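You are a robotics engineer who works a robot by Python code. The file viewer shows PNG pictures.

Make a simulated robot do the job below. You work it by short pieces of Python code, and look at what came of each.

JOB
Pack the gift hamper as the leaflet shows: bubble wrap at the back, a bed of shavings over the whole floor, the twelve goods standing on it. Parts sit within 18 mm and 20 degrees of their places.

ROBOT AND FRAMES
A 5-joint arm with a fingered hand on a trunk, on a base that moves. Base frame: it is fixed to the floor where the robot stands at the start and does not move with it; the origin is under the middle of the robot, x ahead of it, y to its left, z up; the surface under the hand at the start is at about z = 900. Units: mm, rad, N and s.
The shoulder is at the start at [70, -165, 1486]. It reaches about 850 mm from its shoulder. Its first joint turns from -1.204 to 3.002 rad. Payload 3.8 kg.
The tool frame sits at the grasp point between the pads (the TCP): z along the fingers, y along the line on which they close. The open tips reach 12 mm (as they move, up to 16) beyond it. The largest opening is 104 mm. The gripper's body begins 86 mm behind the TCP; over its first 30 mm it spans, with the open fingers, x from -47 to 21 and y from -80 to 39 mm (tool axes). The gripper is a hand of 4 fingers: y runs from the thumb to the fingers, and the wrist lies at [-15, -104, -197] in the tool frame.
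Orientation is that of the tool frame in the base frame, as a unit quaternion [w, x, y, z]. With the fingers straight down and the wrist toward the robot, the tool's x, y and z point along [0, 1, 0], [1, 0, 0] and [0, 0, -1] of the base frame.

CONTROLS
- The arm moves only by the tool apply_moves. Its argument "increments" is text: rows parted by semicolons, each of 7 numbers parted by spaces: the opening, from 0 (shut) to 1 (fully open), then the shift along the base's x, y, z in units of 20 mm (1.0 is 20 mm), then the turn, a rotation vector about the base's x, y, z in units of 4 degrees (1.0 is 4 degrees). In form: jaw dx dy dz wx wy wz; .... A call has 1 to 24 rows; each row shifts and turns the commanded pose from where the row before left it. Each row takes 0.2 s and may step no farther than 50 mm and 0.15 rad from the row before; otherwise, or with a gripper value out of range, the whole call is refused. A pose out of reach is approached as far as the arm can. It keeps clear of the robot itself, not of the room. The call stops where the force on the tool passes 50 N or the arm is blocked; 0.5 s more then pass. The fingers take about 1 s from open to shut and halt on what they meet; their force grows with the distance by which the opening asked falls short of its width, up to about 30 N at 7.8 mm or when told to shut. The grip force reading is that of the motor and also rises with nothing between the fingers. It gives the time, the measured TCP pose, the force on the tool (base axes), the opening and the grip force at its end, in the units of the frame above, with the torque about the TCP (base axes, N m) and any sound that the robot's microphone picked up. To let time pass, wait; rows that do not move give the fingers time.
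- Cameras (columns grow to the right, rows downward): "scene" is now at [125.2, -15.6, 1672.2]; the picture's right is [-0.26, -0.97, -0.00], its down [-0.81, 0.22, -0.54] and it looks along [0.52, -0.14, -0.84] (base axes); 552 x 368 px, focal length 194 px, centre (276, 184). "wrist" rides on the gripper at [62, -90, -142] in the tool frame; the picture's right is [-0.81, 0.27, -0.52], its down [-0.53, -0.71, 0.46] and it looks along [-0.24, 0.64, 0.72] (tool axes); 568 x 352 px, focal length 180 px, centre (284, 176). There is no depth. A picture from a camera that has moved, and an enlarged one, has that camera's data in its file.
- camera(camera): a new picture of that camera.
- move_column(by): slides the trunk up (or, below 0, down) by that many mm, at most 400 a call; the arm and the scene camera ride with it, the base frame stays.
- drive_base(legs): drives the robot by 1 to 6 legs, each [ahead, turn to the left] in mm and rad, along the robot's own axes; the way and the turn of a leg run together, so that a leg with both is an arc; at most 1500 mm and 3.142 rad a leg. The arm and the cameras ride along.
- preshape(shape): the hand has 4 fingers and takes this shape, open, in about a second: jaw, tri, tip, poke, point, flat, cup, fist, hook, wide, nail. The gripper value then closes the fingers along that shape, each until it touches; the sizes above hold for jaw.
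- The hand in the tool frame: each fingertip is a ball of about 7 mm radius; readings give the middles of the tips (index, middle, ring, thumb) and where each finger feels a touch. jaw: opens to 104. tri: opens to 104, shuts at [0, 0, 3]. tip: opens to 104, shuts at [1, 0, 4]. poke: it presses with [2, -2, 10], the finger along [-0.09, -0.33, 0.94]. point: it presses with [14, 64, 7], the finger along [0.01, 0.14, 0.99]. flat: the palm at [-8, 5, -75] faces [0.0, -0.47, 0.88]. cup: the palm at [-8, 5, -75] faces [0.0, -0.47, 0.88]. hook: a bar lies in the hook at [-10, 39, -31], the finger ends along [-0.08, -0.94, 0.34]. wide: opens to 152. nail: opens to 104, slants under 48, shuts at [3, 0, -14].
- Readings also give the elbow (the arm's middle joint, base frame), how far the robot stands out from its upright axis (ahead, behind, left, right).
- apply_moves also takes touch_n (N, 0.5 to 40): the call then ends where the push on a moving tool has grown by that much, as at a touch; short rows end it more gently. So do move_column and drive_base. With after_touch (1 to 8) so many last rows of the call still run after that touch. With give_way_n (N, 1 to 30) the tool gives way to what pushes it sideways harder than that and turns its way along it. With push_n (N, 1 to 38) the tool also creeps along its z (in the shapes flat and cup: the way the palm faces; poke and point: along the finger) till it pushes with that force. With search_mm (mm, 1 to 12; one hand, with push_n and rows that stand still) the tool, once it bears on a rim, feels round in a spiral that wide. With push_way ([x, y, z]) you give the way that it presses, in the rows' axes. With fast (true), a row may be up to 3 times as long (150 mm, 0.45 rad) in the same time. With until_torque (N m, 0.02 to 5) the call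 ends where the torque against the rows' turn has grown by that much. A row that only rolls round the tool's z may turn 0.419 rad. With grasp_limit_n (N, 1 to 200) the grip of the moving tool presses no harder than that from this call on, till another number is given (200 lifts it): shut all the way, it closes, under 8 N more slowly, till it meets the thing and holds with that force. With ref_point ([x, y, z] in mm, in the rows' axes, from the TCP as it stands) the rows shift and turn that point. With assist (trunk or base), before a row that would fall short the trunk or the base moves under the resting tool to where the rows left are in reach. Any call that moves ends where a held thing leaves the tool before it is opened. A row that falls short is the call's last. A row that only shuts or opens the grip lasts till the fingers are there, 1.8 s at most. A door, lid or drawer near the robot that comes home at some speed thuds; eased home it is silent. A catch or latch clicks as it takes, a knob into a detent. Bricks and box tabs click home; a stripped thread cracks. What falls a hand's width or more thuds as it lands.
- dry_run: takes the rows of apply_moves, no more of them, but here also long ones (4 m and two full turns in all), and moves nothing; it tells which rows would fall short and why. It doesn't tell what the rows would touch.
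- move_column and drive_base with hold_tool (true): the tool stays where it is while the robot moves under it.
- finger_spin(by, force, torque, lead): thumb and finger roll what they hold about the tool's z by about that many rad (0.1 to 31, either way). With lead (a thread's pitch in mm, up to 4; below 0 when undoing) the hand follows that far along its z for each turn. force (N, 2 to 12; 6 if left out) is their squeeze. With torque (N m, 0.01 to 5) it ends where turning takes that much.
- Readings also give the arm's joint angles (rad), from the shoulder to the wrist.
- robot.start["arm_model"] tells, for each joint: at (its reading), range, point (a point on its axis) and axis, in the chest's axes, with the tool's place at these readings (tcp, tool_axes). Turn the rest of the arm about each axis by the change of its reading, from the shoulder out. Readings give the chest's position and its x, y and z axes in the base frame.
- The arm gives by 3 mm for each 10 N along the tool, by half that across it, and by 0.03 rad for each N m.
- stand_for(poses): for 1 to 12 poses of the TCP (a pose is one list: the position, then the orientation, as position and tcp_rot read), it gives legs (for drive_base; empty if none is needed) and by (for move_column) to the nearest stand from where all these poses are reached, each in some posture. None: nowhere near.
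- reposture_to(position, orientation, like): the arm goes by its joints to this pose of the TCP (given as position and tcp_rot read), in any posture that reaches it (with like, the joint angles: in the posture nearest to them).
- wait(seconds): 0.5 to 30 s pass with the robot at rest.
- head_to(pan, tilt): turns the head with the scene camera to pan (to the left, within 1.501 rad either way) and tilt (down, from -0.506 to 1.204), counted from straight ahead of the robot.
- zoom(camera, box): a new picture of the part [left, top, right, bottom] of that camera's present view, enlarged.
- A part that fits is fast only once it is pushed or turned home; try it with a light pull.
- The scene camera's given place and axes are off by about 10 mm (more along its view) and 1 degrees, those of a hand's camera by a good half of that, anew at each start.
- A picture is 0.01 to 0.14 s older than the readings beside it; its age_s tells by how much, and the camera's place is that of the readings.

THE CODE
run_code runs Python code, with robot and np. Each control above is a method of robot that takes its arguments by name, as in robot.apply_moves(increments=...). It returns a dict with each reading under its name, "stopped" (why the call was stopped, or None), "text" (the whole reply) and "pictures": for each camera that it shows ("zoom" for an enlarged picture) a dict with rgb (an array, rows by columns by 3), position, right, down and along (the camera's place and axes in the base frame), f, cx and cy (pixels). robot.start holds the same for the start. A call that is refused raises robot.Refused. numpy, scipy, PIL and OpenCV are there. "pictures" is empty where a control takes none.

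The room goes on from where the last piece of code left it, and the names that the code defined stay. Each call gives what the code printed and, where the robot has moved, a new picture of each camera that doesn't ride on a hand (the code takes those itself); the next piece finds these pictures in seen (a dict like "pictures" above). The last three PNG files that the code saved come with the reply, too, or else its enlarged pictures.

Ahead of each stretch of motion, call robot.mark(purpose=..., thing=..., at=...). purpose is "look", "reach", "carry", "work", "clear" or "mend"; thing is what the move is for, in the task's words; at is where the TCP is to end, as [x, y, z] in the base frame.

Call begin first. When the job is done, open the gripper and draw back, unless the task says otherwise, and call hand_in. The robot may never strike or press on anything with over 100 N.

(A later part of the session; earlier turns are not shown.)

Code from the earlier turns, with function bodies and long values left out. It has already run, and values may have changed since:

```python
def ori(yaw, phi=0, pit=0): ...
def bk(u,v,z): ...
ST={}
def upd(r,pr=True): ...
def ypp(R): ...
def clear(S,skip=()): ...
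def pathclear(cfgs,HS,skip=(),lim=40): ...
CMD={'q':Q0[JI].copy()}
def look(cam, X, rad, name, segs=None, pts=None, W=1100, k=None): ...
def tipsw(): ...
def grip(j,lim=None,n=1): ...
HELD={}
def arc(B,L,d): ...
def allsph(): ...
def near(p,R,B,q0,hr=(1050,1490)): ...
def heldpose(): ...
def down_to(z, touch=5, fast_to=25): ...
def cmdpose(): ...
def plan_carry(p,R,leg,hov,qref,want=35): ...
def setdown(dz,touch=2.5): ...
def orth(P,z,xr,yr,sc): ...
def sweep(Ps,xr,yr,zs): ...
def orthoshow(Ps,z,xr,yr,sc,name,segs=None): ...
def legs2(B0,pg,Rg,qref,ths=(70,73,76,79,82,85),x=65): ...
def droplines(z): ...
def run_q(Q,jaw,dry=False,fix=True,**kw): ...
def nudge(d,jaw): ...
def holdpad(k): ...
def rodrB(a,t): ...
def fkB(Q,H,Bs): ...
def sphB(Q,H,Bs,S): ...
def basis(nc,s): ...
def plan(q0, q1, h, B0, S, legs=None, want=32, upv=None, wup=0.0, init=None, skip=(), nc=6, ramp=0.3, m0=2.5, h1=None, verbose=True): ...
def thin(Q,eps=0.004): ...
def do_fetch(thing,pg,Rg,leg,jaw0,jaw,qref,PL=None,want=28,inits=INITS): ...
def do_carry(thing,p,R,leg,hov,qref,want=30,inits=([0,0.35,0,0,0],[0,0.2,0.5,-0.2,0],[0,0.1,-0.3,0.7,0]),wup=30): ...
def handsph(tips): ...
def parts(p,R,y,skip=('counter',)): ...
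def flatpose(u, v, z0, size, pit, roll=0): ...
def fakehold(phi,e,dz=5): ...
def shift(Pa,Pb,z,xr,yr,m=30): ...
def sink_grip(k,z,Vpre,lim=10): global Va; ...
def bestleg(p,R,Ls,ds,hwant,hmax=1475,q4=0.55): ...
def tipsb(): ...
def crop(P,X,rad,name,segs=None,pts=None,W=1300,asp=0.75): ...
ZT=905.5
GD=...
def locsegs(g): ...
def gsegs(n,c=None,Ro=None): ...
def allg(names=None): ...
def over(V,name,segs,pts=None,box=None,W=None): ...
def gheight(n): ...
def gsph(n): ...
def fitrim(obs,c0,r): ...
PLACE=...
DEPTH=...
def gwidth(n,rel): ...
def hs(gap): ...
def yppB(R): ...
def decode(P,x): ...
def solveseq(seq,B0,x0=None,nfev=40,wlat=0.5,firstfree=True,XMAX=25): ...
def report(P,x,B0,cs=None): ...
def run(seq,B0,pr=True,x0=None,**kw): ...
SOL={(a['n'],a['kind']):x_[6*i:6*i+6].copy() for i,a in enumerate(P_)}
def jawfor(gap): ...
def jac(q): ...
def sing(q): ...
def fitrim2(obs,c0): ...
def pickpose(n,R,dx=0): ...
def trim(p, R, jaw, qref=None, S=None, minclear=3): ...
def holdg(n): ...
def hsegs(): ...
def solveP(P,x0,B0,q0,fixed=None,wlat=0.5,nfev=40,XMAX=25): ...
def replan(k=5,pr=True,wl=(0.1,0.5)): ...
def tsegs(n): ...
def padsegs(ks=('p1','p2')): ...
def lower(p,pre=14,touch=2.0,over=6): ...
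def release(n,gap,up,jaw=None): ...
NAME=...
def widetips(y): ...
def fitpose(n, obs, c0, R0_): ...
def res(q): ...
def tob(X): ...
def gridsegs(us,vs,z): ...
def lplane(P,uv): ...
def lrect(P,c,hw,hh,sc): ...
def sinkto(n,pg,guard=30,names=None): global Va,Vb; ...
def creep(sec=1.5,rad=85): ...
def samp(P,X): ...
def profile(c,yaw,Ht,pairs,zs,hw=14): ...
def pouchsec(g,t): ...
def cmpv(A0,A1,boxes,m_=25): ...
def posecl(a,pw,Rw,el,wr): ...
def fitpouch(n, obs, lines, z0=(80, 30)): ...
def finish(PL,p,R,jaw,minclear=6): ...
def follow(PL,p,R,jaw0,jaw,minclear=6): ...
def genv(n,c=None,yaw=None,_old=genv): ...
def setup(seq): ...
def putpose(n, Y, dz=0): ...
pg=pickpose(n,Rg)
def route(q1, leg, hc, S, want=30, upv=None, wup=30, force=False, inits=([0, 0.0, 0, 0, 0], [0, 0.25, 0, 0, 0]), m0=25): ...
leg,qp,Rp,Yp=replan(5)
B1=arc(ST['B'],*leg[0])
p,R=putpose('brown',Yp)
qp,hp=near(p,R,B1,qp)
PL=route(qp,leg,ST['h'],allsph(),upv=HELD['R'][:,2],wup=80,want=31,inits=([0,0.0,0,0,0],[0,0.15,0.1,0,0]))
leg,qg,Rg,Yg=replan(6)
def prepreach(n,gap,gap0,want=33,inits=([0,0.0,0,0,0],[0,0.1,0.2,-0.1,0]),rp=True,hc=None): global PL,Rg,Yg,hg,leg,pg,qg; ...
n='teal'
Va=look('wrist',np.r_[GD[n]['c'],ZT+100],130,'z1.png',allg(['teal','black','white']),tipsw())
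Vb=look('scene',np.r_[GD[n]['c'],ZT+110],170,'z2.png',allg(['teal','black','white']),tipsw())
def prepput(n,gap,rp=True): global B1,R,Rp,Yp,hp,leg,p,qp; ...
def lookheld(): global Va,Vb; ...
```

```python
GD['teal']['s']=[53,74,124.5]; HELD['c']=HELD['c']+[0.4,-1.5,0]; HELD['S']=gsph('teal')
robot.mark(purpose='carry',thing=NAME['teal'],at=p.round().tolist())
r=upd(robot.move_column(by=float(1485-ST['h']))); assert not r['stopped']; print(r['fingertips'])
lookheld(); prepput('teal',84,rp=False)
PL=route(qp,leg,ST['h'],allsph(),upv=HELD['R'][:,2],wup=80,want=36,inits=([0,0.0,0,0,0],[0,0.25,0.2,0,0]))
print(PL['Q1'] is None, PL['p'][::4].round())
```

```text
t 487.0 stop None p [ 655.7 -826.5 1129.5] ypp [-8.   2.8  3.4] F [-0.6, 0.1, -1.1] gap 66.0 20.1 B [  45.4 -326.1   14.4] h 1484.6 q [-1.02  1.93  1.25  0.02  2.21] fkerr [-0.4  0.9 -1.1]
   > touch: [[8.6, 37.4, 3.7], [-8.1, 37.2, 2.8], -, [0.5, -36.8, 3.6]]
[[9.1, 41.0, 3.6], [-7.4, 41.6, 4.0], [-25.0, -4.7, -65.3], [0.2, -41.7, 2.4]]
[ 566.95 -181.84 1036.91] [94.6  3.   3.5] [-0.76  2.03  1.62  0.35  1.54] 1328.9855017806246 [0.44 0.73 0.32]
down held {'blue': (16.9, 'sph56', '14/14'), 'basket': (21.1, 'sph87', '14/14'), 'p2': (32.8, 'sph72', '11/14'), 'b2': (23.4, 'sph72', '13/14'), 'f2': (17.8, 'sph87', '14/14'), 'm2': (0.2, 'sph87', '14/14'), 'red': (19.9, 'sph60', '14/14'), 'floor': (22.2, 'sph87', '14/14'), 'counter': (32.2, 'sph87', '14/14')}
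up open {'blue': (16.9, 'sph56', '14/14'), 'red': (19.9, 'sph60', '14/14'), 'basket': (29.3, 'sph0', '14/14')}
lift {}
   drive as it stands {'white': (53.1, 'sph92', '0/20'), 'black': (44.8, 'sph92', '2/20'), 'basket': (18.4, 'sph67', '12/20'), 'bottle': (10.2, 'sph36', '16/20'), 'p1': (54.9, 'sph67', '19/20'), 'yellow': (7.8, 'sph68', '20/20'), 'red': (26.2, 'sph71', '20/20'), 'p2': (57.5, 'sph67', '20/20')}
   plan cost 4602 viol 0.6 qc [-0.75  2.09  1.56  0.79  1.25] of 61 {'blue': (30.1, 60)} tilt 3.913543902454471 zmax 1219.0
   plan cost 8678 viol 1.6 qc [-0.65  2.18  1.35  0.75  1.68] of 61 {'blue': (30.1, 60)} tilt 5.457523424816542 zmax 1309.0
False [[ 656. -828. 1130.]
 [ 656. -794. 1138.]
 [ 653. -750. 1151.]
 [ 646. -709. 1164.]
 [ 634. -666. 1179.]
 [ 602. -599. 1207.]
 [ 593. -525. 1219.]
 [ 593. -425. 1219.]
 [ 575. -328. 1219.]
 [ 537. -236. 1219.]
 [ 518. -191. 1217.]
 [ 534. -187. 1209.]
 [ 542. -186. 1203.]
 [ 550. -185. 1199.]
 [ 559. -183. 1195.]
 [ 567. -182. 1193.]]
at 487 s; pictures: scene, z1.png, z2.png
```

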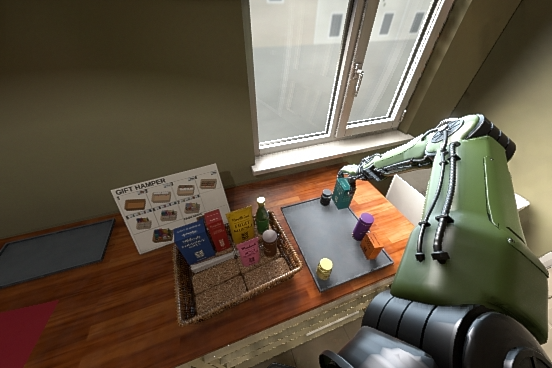

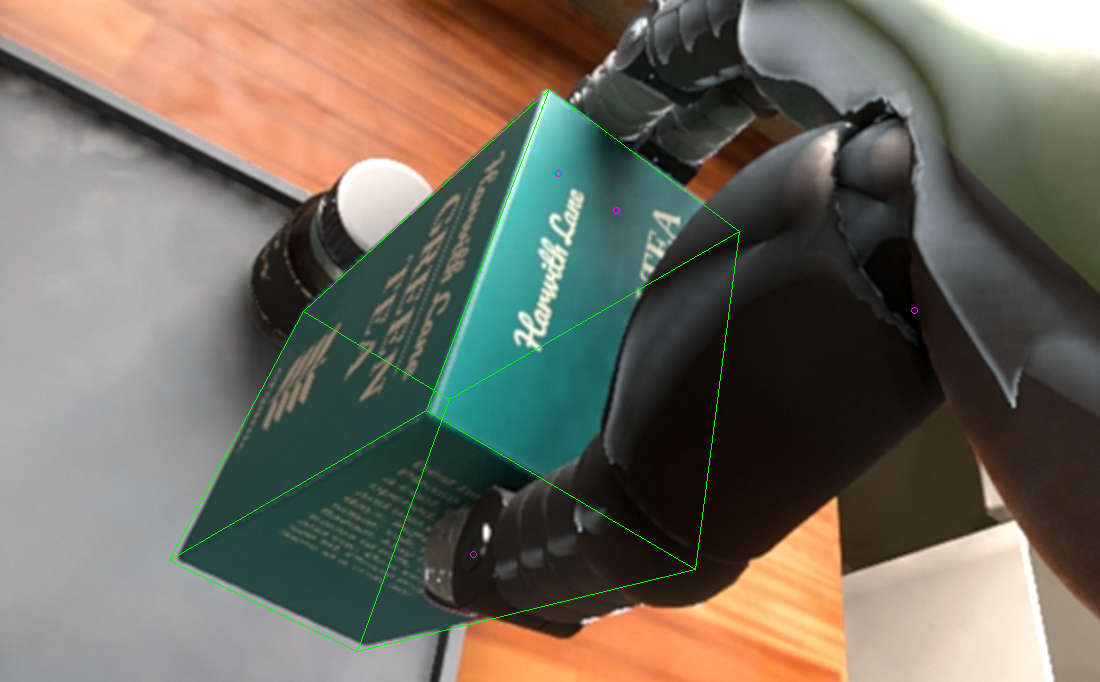

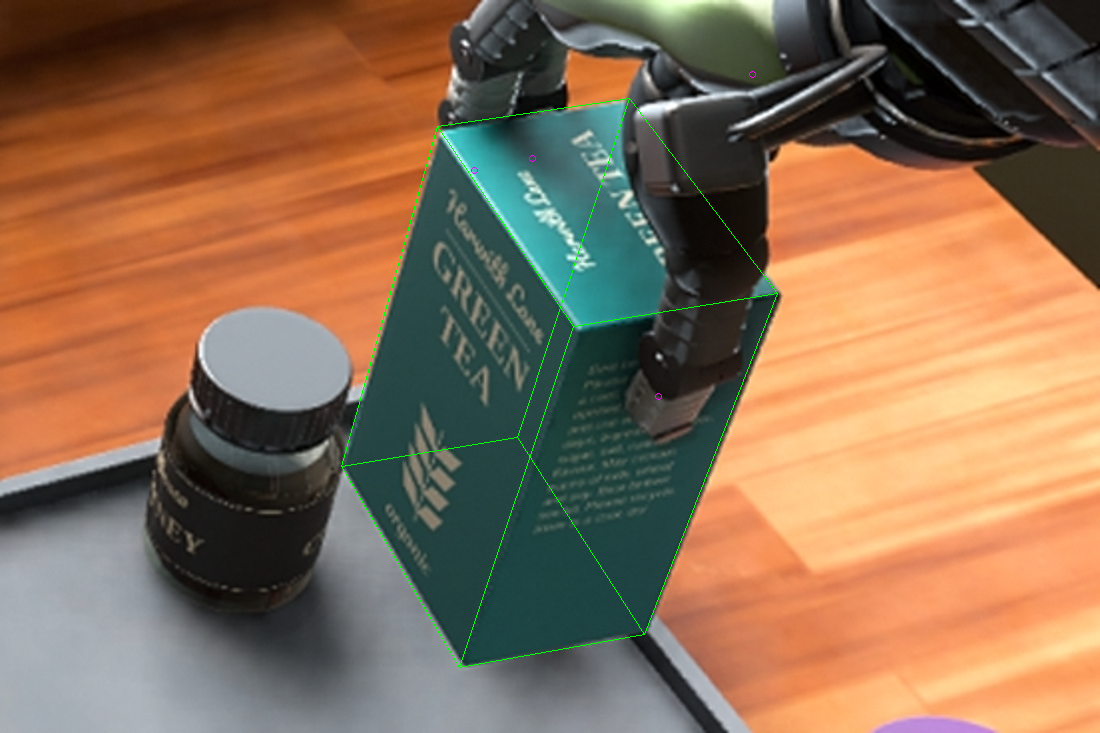

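```python
h2=follow(PL,p,R,0,0); heldpose(); print(ST['fingertips'])
def lookput(n,others,rad=160):
    global Va,Vb
    sg=hsegs()+tsegs(n)+(allg(others) if others else [])
    Va=look('wrist',ST['p']+ST['R']@[0,0,60],rad,'z1.png',sg,tipsw()); Vb=look('scene',(ST['p']+bk(*PLACE[n]))/2,rad+30,'z2.png',sg,tipsw())
lookput('teal',['blue','red'])
```

```text
t 491.0 stop None p [ 586.3 -574.5 1219. ] ypp [79.4 -0.9  5.6] F [0.4, 0.1, 0.0] gap 65.9 20.3 B [  45.4 -325.6   14.4] h 1481.4 q [-0.75  2.09  1.55  0.81  1.25] fkerr [-0.  -0.5 -0.7]
   > touch: [[9.7, 37.4, 3.9], [-7.9, 36.1, 3.4], -, [0.4, -37.0, 3.1]]
   > joints allow a turn about the tool's z of: [0.0, 0.0]
t 493.6 stop None p [ 513.3 -186.1 1218.6] ypp [124.4  -0.5   5.1] F [0.3, -0.8, -1.0] gap 65.9 19.9 B [ -45.5 -392.1   59.5] h 1487.6 q [-0.76  2.09  1.56  0.79  1.24] fkerr [ 1.2 -0.4 -1.8]
   > touch: [[8.5, 37.0, 4.0], [-8.1, 36.6, 2.6], -, [-0.2, -36.6, 2.5]]
   q2 [-0.77  2.01  1.62  0.34  1.52] h 1339.3360455909433
   arm path 9 {}
t 495.8 stop None p [ 565.5 -183.  1183.7] ypp [94.5  3.1  3.2] F [-0.2, 0.3, -0.1] gap 66.1 20.0 B [ -44.8 -392.9   59.5] h 1487.0 q [-0.78  2.01  1.62  0.33  1.52] fkerr [-0.9 -0.2  0.5]
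   > touch: [[8.8, 35.2, 3.6], [-7.6, 37.1, 3.5], -, [0.2, -36.6, 2.3]]
   > joints allow a turn about the tool's z of: [0.0, 0.0]
   off [ -1.5  -1.2 146.8] turn [-0.2 -0.1 -0.1]
   held at u,v,z [  -6.4  131.5 1078.8] yaw,pitch,roll [-0.1 -0.1 -0.3] lowest 1078.6
[[9.1, 41.0, 3.6], [-7.4, 41.6, 4.0], [-25.3, -4.2, -65.4], [0.2, -41.7, 2.4]]
at 496 s; pictures: scene, z1.png, z2.png
```

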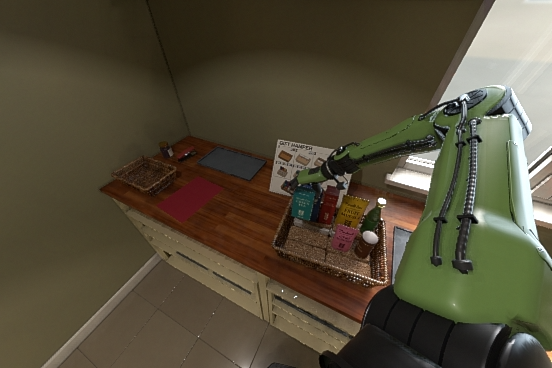

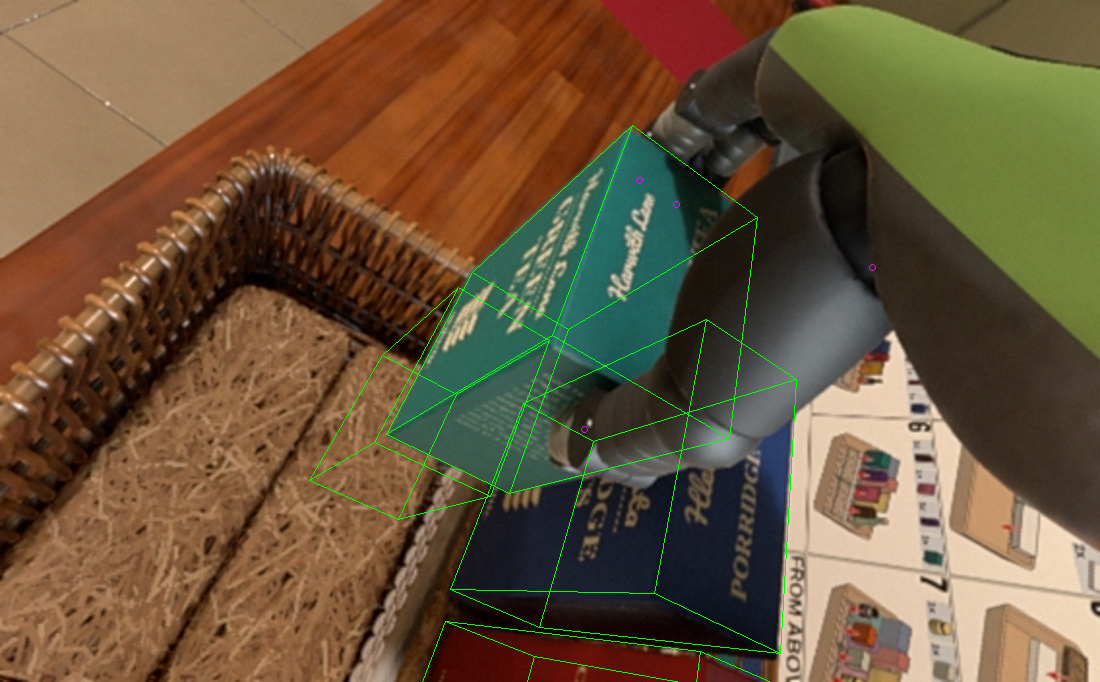

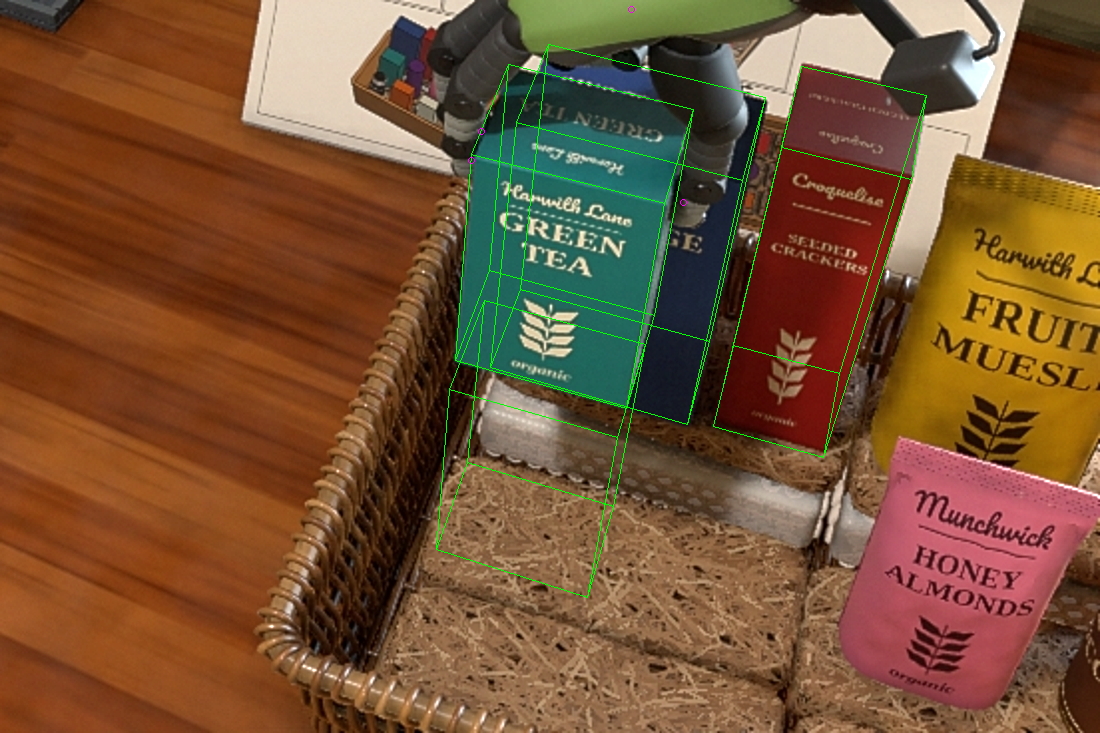

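```python
print(pathclear([(CMD['q'],h,ST['B']) for h in np.linspace(ST['h'],h2,12)],allsph()))
r=lower(p,pre=16,touch=2.0,over=5); print(r['fingertips'])
sg=hsegs()
Va=look('wrist',ST['p']+ST['R']@[0,0,20],120,'z1.png',sg,tipsw()); Vb=look('scene',ST['p']-[0,0,0],170,'z2.png',sg,tipsw())
```

```text
{'blue': (16.3, 'sph56', '11/11'), 'basket': (22.0, 'sph87', '11/11'), 'p2': (32.1, 'sph72', '9/11'), 'b2': (22.7, 'sph92', '10/11'), 'red': (19.2, 'sph60', '11/11'), 'f2': (18.5, 'sph67', '11/11'), 'm2': (0.2, 'sph87', '11/11'), 'floor': (22.2, 'sph87', '11/11'), 'counter': (32.2, 'sph87', '11/11')}
t 497.9 stop None p [ 565.  -182.2 1053.2] ypp [94.6  3.1  3.2] F [0.5, 0.0, -0.4] gap 66.4 19.9 B [ -45.5 -392.9   59.5] h 1358.2 q [-0.77  2.01  1.62  0.33  1.52] fkerr [-1.3  0.2 -2.2]
   > touch: [[8.7, 36.3, 3.3], [-8.5, 37.2, 3.1], -, [-0.6, -38.1, 3.1]]
t 499.7 stop the force on the tool changed by as much as was asked; the commanded pose is now the measured one p [ 567.1 -182.3 1035.9] ypp [94.6  2.9  3.2] F [-0.6, 0.4, 2.9] gap 66.5 19.4 B [ -45.  -392.9   59.5] h 1340.3 q [-0.77  2.01  1.62  0.34  1.52] fkerr [ 0.3 -0.2 -2.1]
   > touch: [[9.5, 36.0, 4.1], [-8.5, 36.2, 2.0], -, [-0.5, -38.0, 3.0]]
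   > stopped: the force on the tool changed by as much as was asked; the commanded pose is now the measured one
   held at u,v,z [ -5.1 132.1 931. ] yaw,pitch,roll [ 0.   0.1 -0.2] lowest 930.8
[[9.1, 41.0, 3.6], [-7.4, 41.6, 4.0], [-25.3, -4.2, -65.4], [-0.8, -42.1, 2.7]]
at 500 s; pictures: scene, z1.png, z2.png
```

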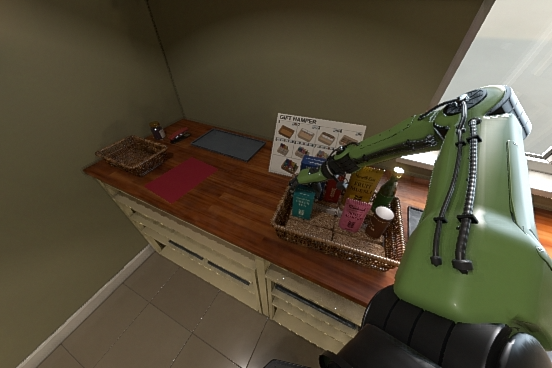

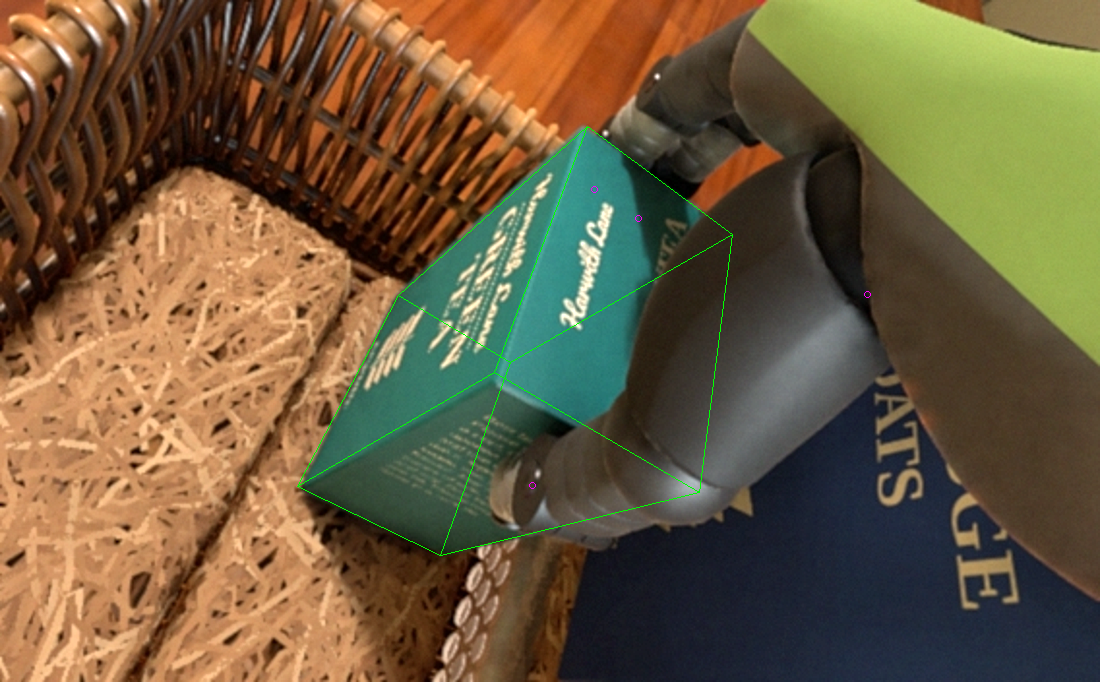

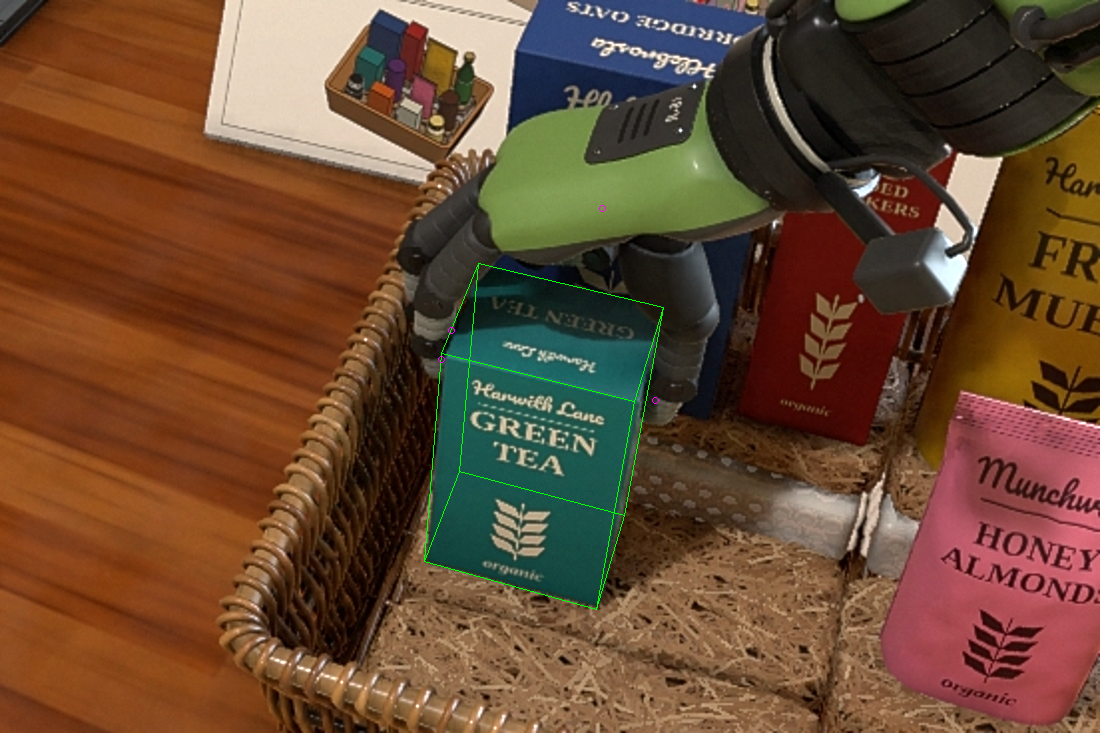

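```python
r=release('teal',88,145); assert not r['stopped'] and 'touch' not in r
r=upd(robot.move_column(by=float(1485-ST['h']))); assert not r['stopped']
sg=allg(['teal','blue','red'])
Va=look('wrist',bk(0,120,1020),150,'z1.png',sg,tipsw()); Vb=look('scene',bk(20,60,1040),190,'z2.png',sg,tipsw())
leg,qg,Rg,Yg=replan(6); n='purple'; prepreach(n,74,88,rp=False)
```

```text
t 501.2 stop None p [ 566.3 -181.5 1037. ] ypp [94.6  3.   3.2] F [0.0, 1.0, 0.7] gap 87.6 0.0 B [ -45.5 -393.3   59.5] h 1340.2 q [-0.77  2.01  1.62  0.34  1.52] fkerr [ 0.4  1.5 -0.5]
   > mean force: [0.0, 0.1, 0.33]
   > joints allow a turn about the tool's z of: [0.0, 0.0]
   tips [[8.8, 50.8, 4.5], [-7.5, 51.2, 4.3], [-25.3, -6.8, -56.9], [-1.4, -52.1, 3.1]]
t 503.4 stop None p [ 567.2 -183.1 1181.6] ypp [94.6  3.   3.2] F [0.8, -0.3, 0.9] gap 87.7 0.1 B [ -45.8 -393.3   59.5] h 1483.9 q [-0.78  2.01  1.62  0.34  1.52] fkerr [1.5 0.7 1.6]
purple pick ypp   22    4    2 B   -86  -424   15 h 1361 L  -51 lat   -0 q [-0.89  1.89  1.24  0.34  1.76] orange 43 17 own 13 1.1
purple put  ypp   57    4    2 B   -71  -415   45 h 1318 L   18 lat   -0 q [-0.8   2.42  1.78 -0.09  2.2 ] teal 1 6 own 13 3.3
black  pick ypp   21   15    1 B    42  -338   25 h 1229 L  137 lat   -0 q [-1.    1.94  0.7   0.6   1.84] white 44 31 own 23 2.0
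black  put  ypp  126   15    1 B   -28  -393   52 h 1230 L  -89 lat    0 q [-0.57  2.26  1.94  0.4   1.17] teal 44 24 own 23 2.5
orange pick ypp  -10   -6    1 B   -54  -407    4 h 1362 L  -30 lat    0 q [-0.93  1.92  1.63 -0.13  2.19] yjar 65 209 own 7 1.9
orange put  ypp   95   -6    1 B   -63  -412   51 h 1308 L  -11 lat    0 q [-0.78  2.12  1.73  0.44  1.6 ] black 13 8 own 7 1.5
purple leg [[-52.45  -0.77]] B1 [ -86.42 -424.42    0.27] pg [ 527.17 -870.89 1034.17] [21.5  4.3  1.9] [-0.89  1.88  1.24  0.34  1.75] 1361.9036104576912 [0.42 0.86 0.3 ]
down {'purple': (9.0, 'sph30', '10/11'), 'orange': (17.2, 'sph43', '11/11')} base 120.9
   drive as it stands {'blue': (43.8, 'sph10', '4/20'), 'red': (30.4, 'sph10', '6/20'), 'yellow': (47.2, 'sph10', '7/20'), 'bottle': (52.7, 'sph10', '12/20')}
   plan cost 645 viol 0.0 qc None of 34 {} tilt None zmax 1182.0
   plan cost 645 viol 0.0 qc None of 34 {} tilt None zmax 1182.0
no first arm move [[ 500. -698. 1182.]
 [ 504. -711. 1178.]
 [ 510. -735. 1173.]
 [ 515. -757. 1169.]
 [ 519. -779. 1165.]
 [ 522. -801. 1162.]
 [ 525. -824. 1160.]
 [ 527. -850. 1157.]
 [ 527. -870. 1156.]]
at 503 s; pictures: scene, z1.png, z2.png
```

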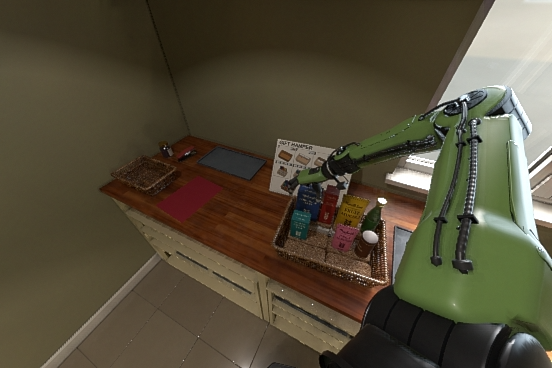

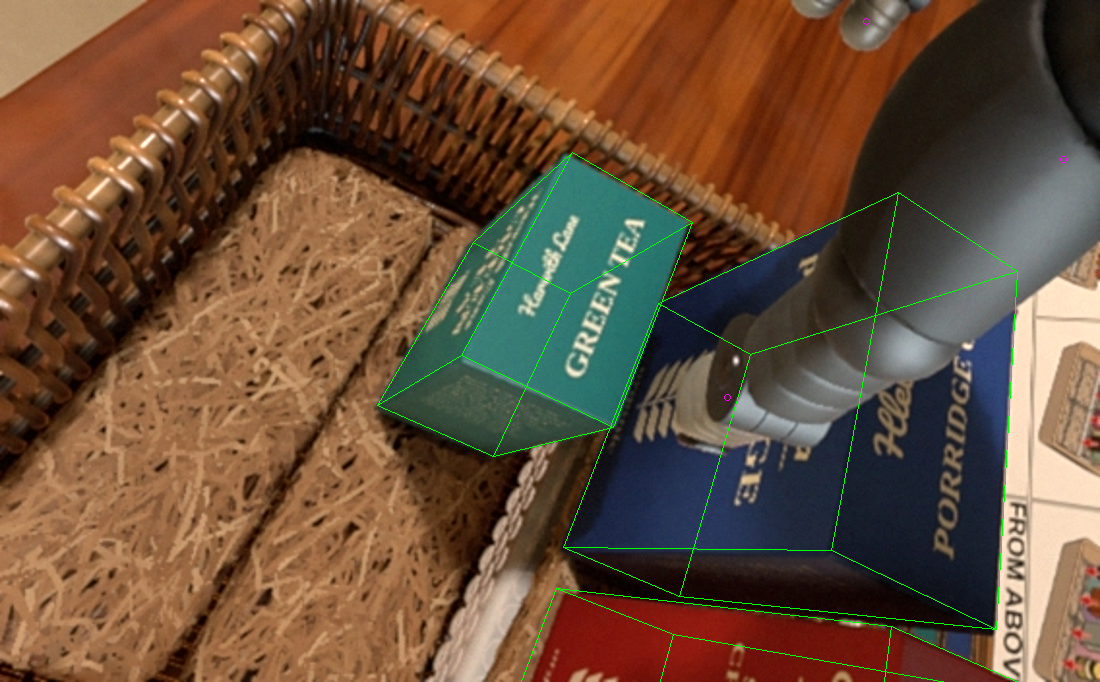

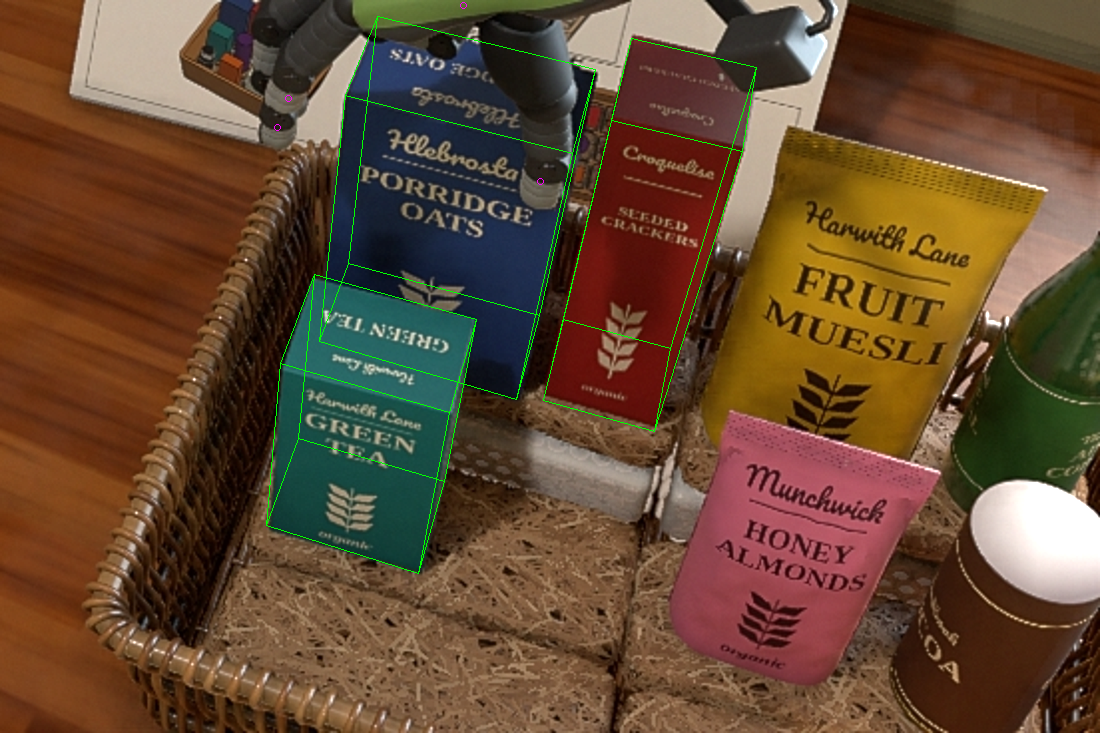

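```python
PLACE['purple']=(-6,43,932.0)
leg,qg,Rg,Yg=replan(6)
x_=SOL[('purple','put')]
for Y_ in (45,50,55,60,65,70,80):
    R_=ori(Y_,4,2); c_=bk(*PLACE['purple'])+[0,0,141-DEPTH['purple']]; p_=c_-3.7*R_[:,2]
    S_=hs(60); X_=np.c_[p_+S_[:,:3]@R_.T,S_[:,3]]
    print(Y_,{k:v for k,v in clear(X_).items() if v[0]<30})
prepreach(n,74,88,rp=False)
```

```text
purple pick ypp   20    1    1 B   -83  -422   16 h 1361 L  -46 lat   -0 q [-0.91  1.89  1.19  0.42  1.82] orange 43 19 own 12 0.9
purple put  ypp   61    1    1 B   -64  -411   44 h 1305 L   22 lat   -0 q [-0.76  2.39  1.76  0.05  2.16] teal 1 8 own 12 1.6
black  pick ypp   21   15    1 B    42  -339   25 h 1229 L  128 lat   -0 q [-1.01  1.94  0.7   0.61  1.85] white 44 31 own 23 1.8
black  put  ypp  121   15    1 B   -32  -397   52 h 1230 L  -94 lat    0 q [-0.57  2.27  1.96  0.32  1.26] basket 12 23 own 23 2.5
orange pick ypp  -10   -6    1 B   -60  -412    5 h 1362 L  -32 lat    0 q [-0.94  1.93  1.63 -0.14  2.21] yjar 65 209 own 7 1.9
orange put  ypp   95   -6    1 B   -70  -418   52 h 1312 L  -12 lat    0 q [-0.78  2.1   1.7   0.45  1.6 ] black 13 8 own 7 1.5
45 {'blue': (1.8, 16), 'red': (10.7, 16), 'teal': (13.7, 1)}
50 {'blue': (4.6, 16), 'red': (15.4, 16), 'pink': (27.1, 44), 'teal': (11.8, 1)}
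55 {'blue': (7.8, 16), 'red': (18.0, 29), 'pink': (23.8, 44), 'teal': (10.2, 1)}
60 {'blue': (11.2, 16), 'red': (18.2, 29), 'pink': (20.7, 44), 'teal': (8.9, 1)}
65 {'blue': (15.0, 16), 'red': (18.6, 29), 'pink': (18.0, 44), 'teal': (7.8, 1)}
70 {'blue': (19.0, 16), 'red': (19.2, 55), 'pink': (14.9, 32), 'teal': (7.0, 1)}
80 {'blue': (21.1, 29), 'red': (20.3, 55), 'pink': (8.5, 33), 'teal': (6.3, 1)}
purple leg [[-47.61  -0.76]] B1 [ -82.58 -421.69    0.28] pg [ 527.33 -871.04 1034.19] [20.2  1.   0.5] [-0.91  1.89  1.19  0.42  1.82] 1361.9766218572038 [0.43 0.87 0.29]
down {'purple': (9.0, 'sph30', '10/11'), 'orange': (18.5, 'sph43', '11/11')} base 120.9
   drive as it stands {'blue': (43.5, 'sph10', '4/20'), 'red': (29.6, 'sph10', '6/20'), 'yellow': (46.3, 'sph10', '7/20'), 'bottle': (50.6, 'sph10', '12/20')}
   plan cost 739 viol 0.0 qc None of 34 {} tilt None zmax 1182.0
   plan cost 739 viol 0.0 qc None of 34 {} tilt None zmax 1182.0
no first arm move [[ 506. -691. 1182.]
 [ 509. -704. 1178.]
 [ 515. -729. 1173.]
 [ 519. -753. 1168.]
 [ 523. -775. 1165.]
 [ 525. -799. 1162.]
 [ 527. -823. 1159.]
 [ 528. -850. 1157.]
 [ 527. -870. 1156.]]
at 503 s; pictures: none, as the robot has not moved
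```

```python
DEPTH['purple']=14; pg=pickpose(n,Rg)
robot.mark(purpose='reach',thing=NAME[n],at=pg.round().tolist())
h2=follow(PL,pg,Rg,jawfor(88),jawfor(72))
def lookpick(n,names):
    global Va,Vb
    Va=look('wrist',np.r_[GD[n]['c'],ZT+gheight(n)-20],130,'z1.png',allg(names),tipsw()); Vb=look('scene',np.r_[GD[n]['c'],ZT+gheight(n)-10],170,'z2.png',allg(names),tipsw())
lookpick(n,['purple','orange'])
```

```text
t 506.0 stop None p [ 504.2 -690.4 1181.3] ypp [51.2  3.   3.3] F [0.5, -0.5, -0.3] gap 87.7 0.0 B [ -83.1 -421.1   16. ] h 1485.1 q [-0.77  2.01  1.62  0.34  1.52] fkerr [-0.9 -1.1 -0.6]
   q2 [-0.91  1.88  1.18  0.42  1.81] h 1364.327190672152
   arm path 8 {}
t 507.6 stop None p [ 527.4 -872.1 1156.8] ypp [20.   0.5  0.6] F [-0.4, -0.8, 0.0] gap 73.2 0.1 B [ -83. -423.   16.] h 1484.3 q [-0.9   1.88  1.18  0.43  1.82] fkerr [ 0.  -0.3 -0.3]
   > joints allow a turn about the tool's z of: [0.0, 0.0]
   off [  0.1  -1.1 120.6] turn [ 0.5  0.1 -0.1]
at 508 s; pictures: scene, z1.png, z2.png
```

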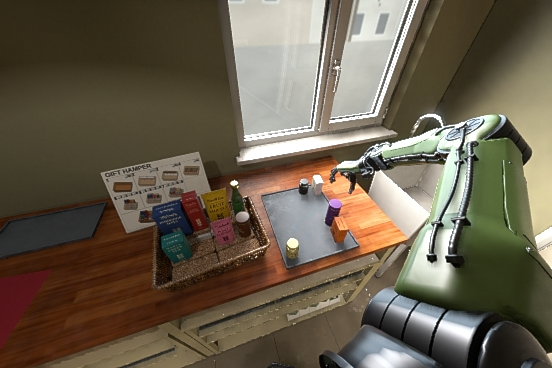

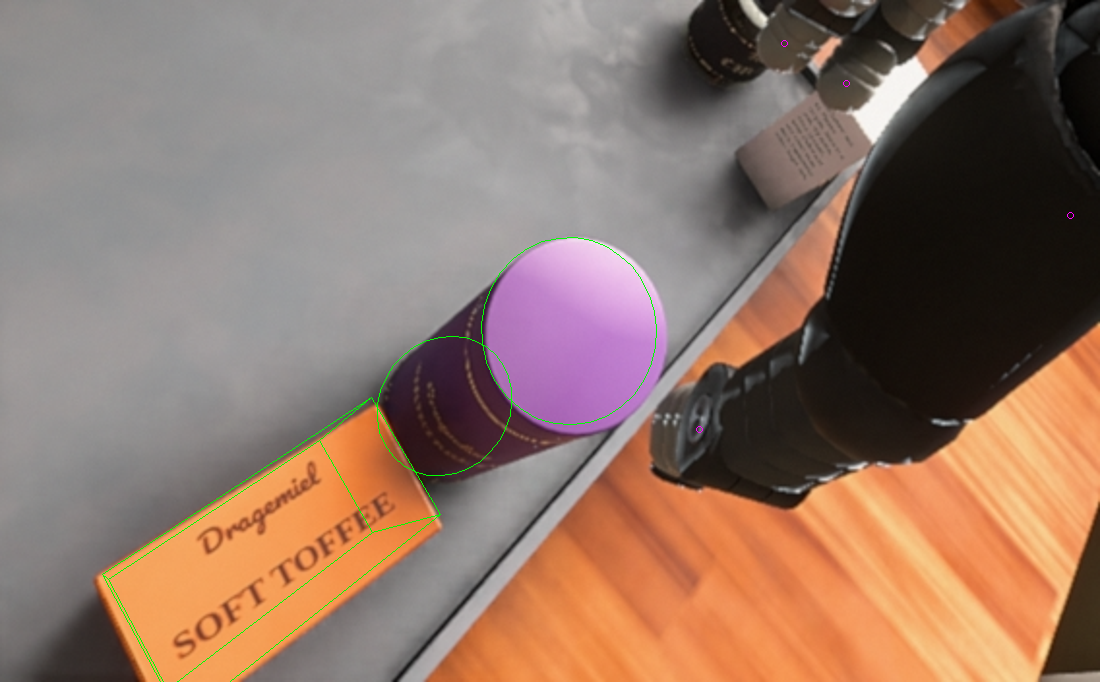

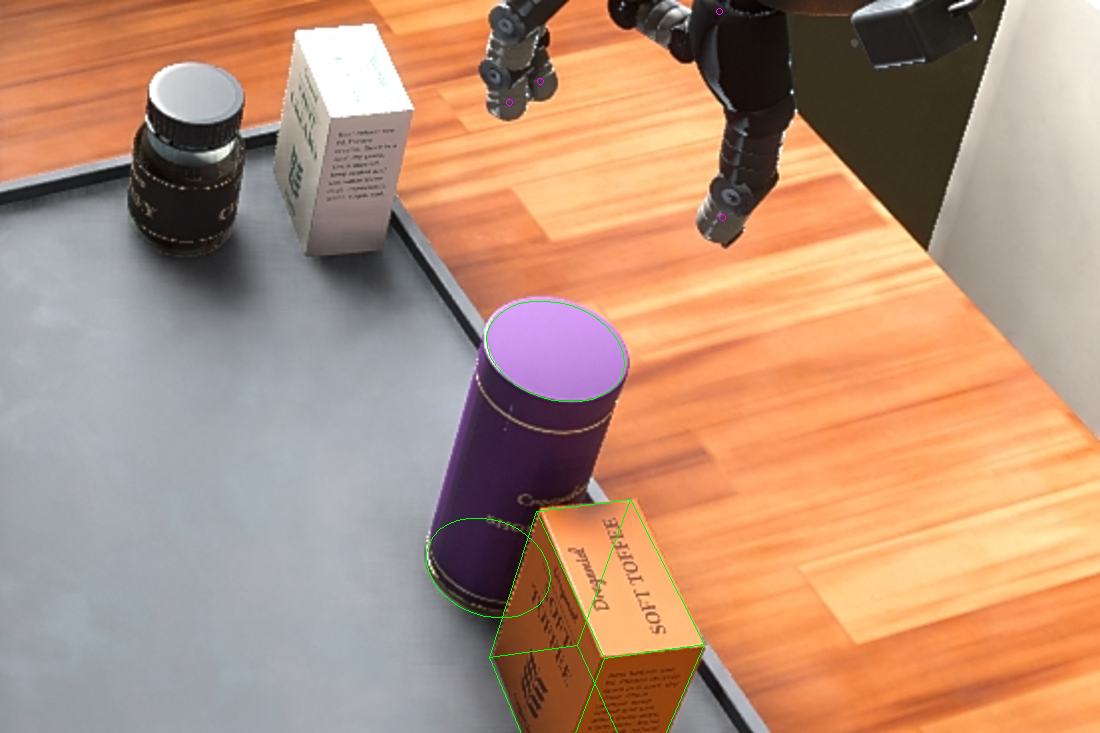

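```python
GD['purple']['prof']=[(0,27.2),(141.8,27.2)]; GD['purple']['c']=[528.0,-871.8]
r=sinkto('purple',pg,guard=26)
```

```text
t 509.3 stop None p [ 527.6 -871.2 1062.6] ypp [20.2  0.8  0.5] F [0.2, -0.7, -0.6] gap 73.2 0.1 B [ -83.6 -421.5   16. ] h 1390.5 q [-0.91  1.88  1.18  0.42  1.82] fkerr [ 0.3 -0.4 -0.5]
t 511.4 stop None p [ 527.5 -872.3 1036. ] ypp [20.4  0.7  0.6] F [-0.5, -0.4, -0.2] gap 73.2 0.1 B [ -83.5 -422.9   16. ] h 1362.7 q [-0.9   1.88  1.18  0.43  1.82] fkerr [-0.2 -0.  -0.5]
   off [ 0.2 -1.3 -0.2]
at 511 s; pictures: scene, z1.png, z2.png
```

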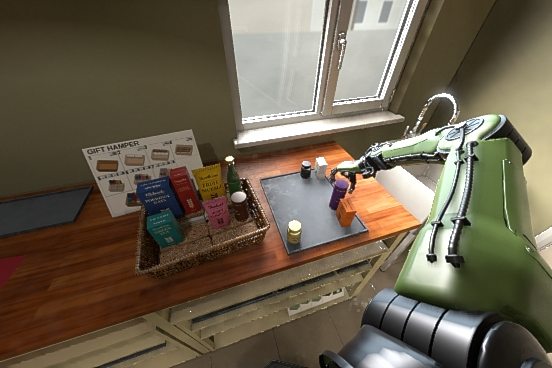

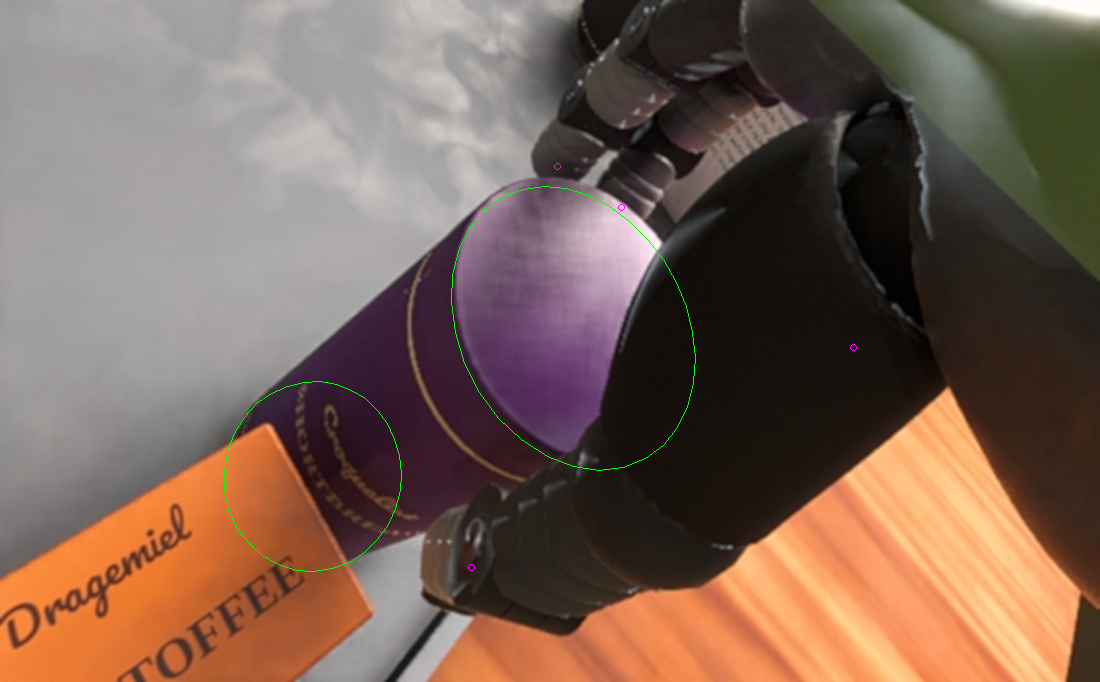

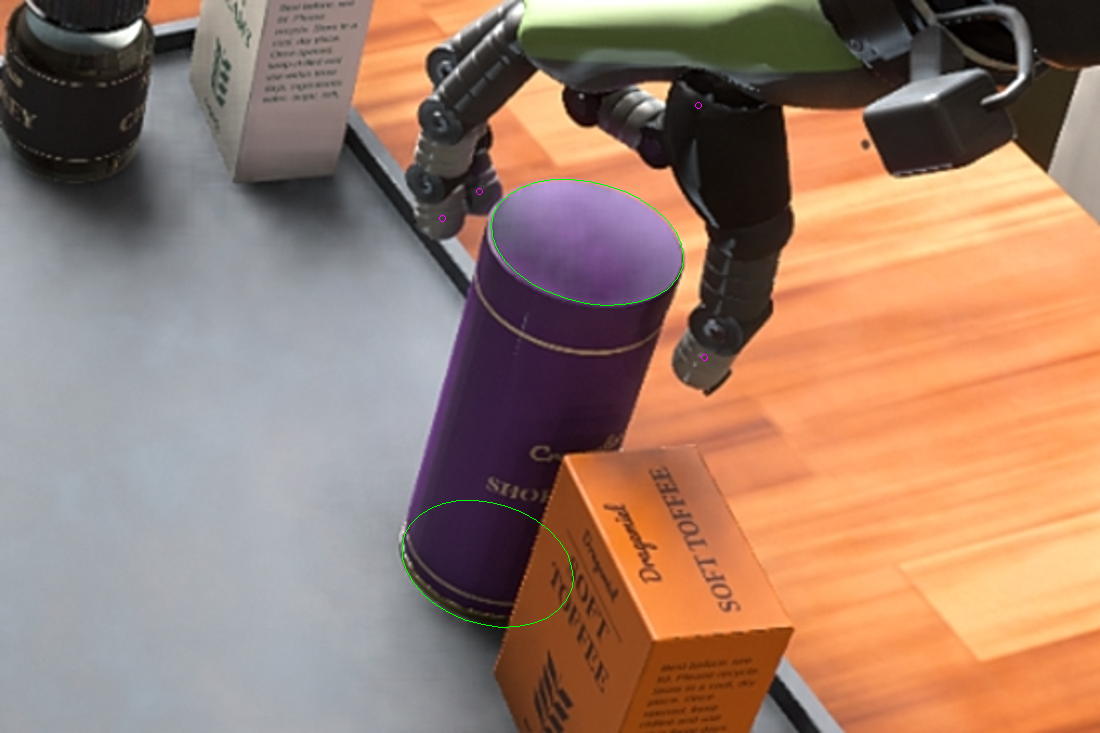

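```python
r=grip(0,20,6); holdg('purple'); lookheld(); prepput('purple',60)
```

```text
t 513.6 stop None p [ 528.9 -871.2 1035.2] ypp [20.2  0.8  0.4] F [0.0, -0.8, 1.0] gap 43.4 20.3 B [ -83.6 -422.9   16. ] h 1362.8 q [-0.91  1.89  1.18  0.42  1.82] fkerr [ 1.1  0.6 -0.8]
   > mean force: [0.11, 0.15, 0.08]
   > touch: [[8.1, 22.3, 3.8], [-7.4, 23.5, 4.5], -, [0.2, -30.3, 2.9]]
   > joints allow a turn about the tool's z of: [0.0, 0.0]
   tips [[9.4, 26.7, 3.9], [-8.0, 28.8, 3.3], [-25.3, -5.7, -63.2], [-0.1, -34.8, 3.2]]
purple put  ypp   62    1    0 B   -62  -411   44 h 1305 L   25 lat   -0 q [-0.75  2.38  1.76  0.07  2.14] teal 0 8 own 13 1.5
black  pick ypp   20   15    1 B    42  -339   25 h 1229 L  126 lat   -0 q [-1.01  1.94  0.7   0.61  1.85] white 44 31 own 23 1.7
black  put  ypp  118   15    1 B   -34  -399   52 h 1230 L  -96 lat    0 q [-0.57  2.28  1.97  0.28  1.31] basket 12 23 own 23 2.6
orange pick ypp  -10   -5    1 B   -62  -414    5 h 1362 L  -32 lat    0 q [-0.95  1.95  1.64 -0.16  2.22] yjar 65 207 own 7 1.8
orange put  ypp   95   -5    1 B   -73  -421   52 h 1310 L  -13 lat    0 q [-0.78  2.1   1.7   0.44  1.59] black 13 8 own 7 1.5
[[24.883756212836992, 0.49126105416430743]]
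[ 573.55 -270.16 1061.7 ] [62.2  0.8  0.4] [-0.75  2.38  1.75  0.08  2.14] 1302.424541745209 [0.4  0.5  0.31]
down held {'blue': (11.6, 'sph16', '11/14'), 'red': (12.8, 'sph29', '13/14'), 'pink': (20.5, 'sph32', '14/14'), 'teal': (14.0, 'sph2', '14/14'), 'p2': (31.2, 'sph75', '13/14'), 'b2': (23.9, 'sph74', '13/14'), 'm2': (-5.3, 'sph75', '14/14'), 'f2': (16.4, 'sph70', '14/14'), 'm1': (20.7, 'sph72', '14/14'), 'floor': (16.7, 'sph75', '14/14'), 'counter': (26.7, 'sph75', '14/14'), 'f1': (38.8, 'sph71', '14/14')}
up open {'red': (12.8, 'sph29', '13/14'), 'blue': (9.6, 'sph16', '11/14'), 'pink': (20.2, 'sph32', '14/14'), 'teal': (7.7, 'sph1', '14/14')}
lift {'counter': (-0.2, 'sph75', '0/11'), 'orange': (15.9, 'sph79', '0/11')}
at 514 s; pictures: scene, z1.png, z2.png
```

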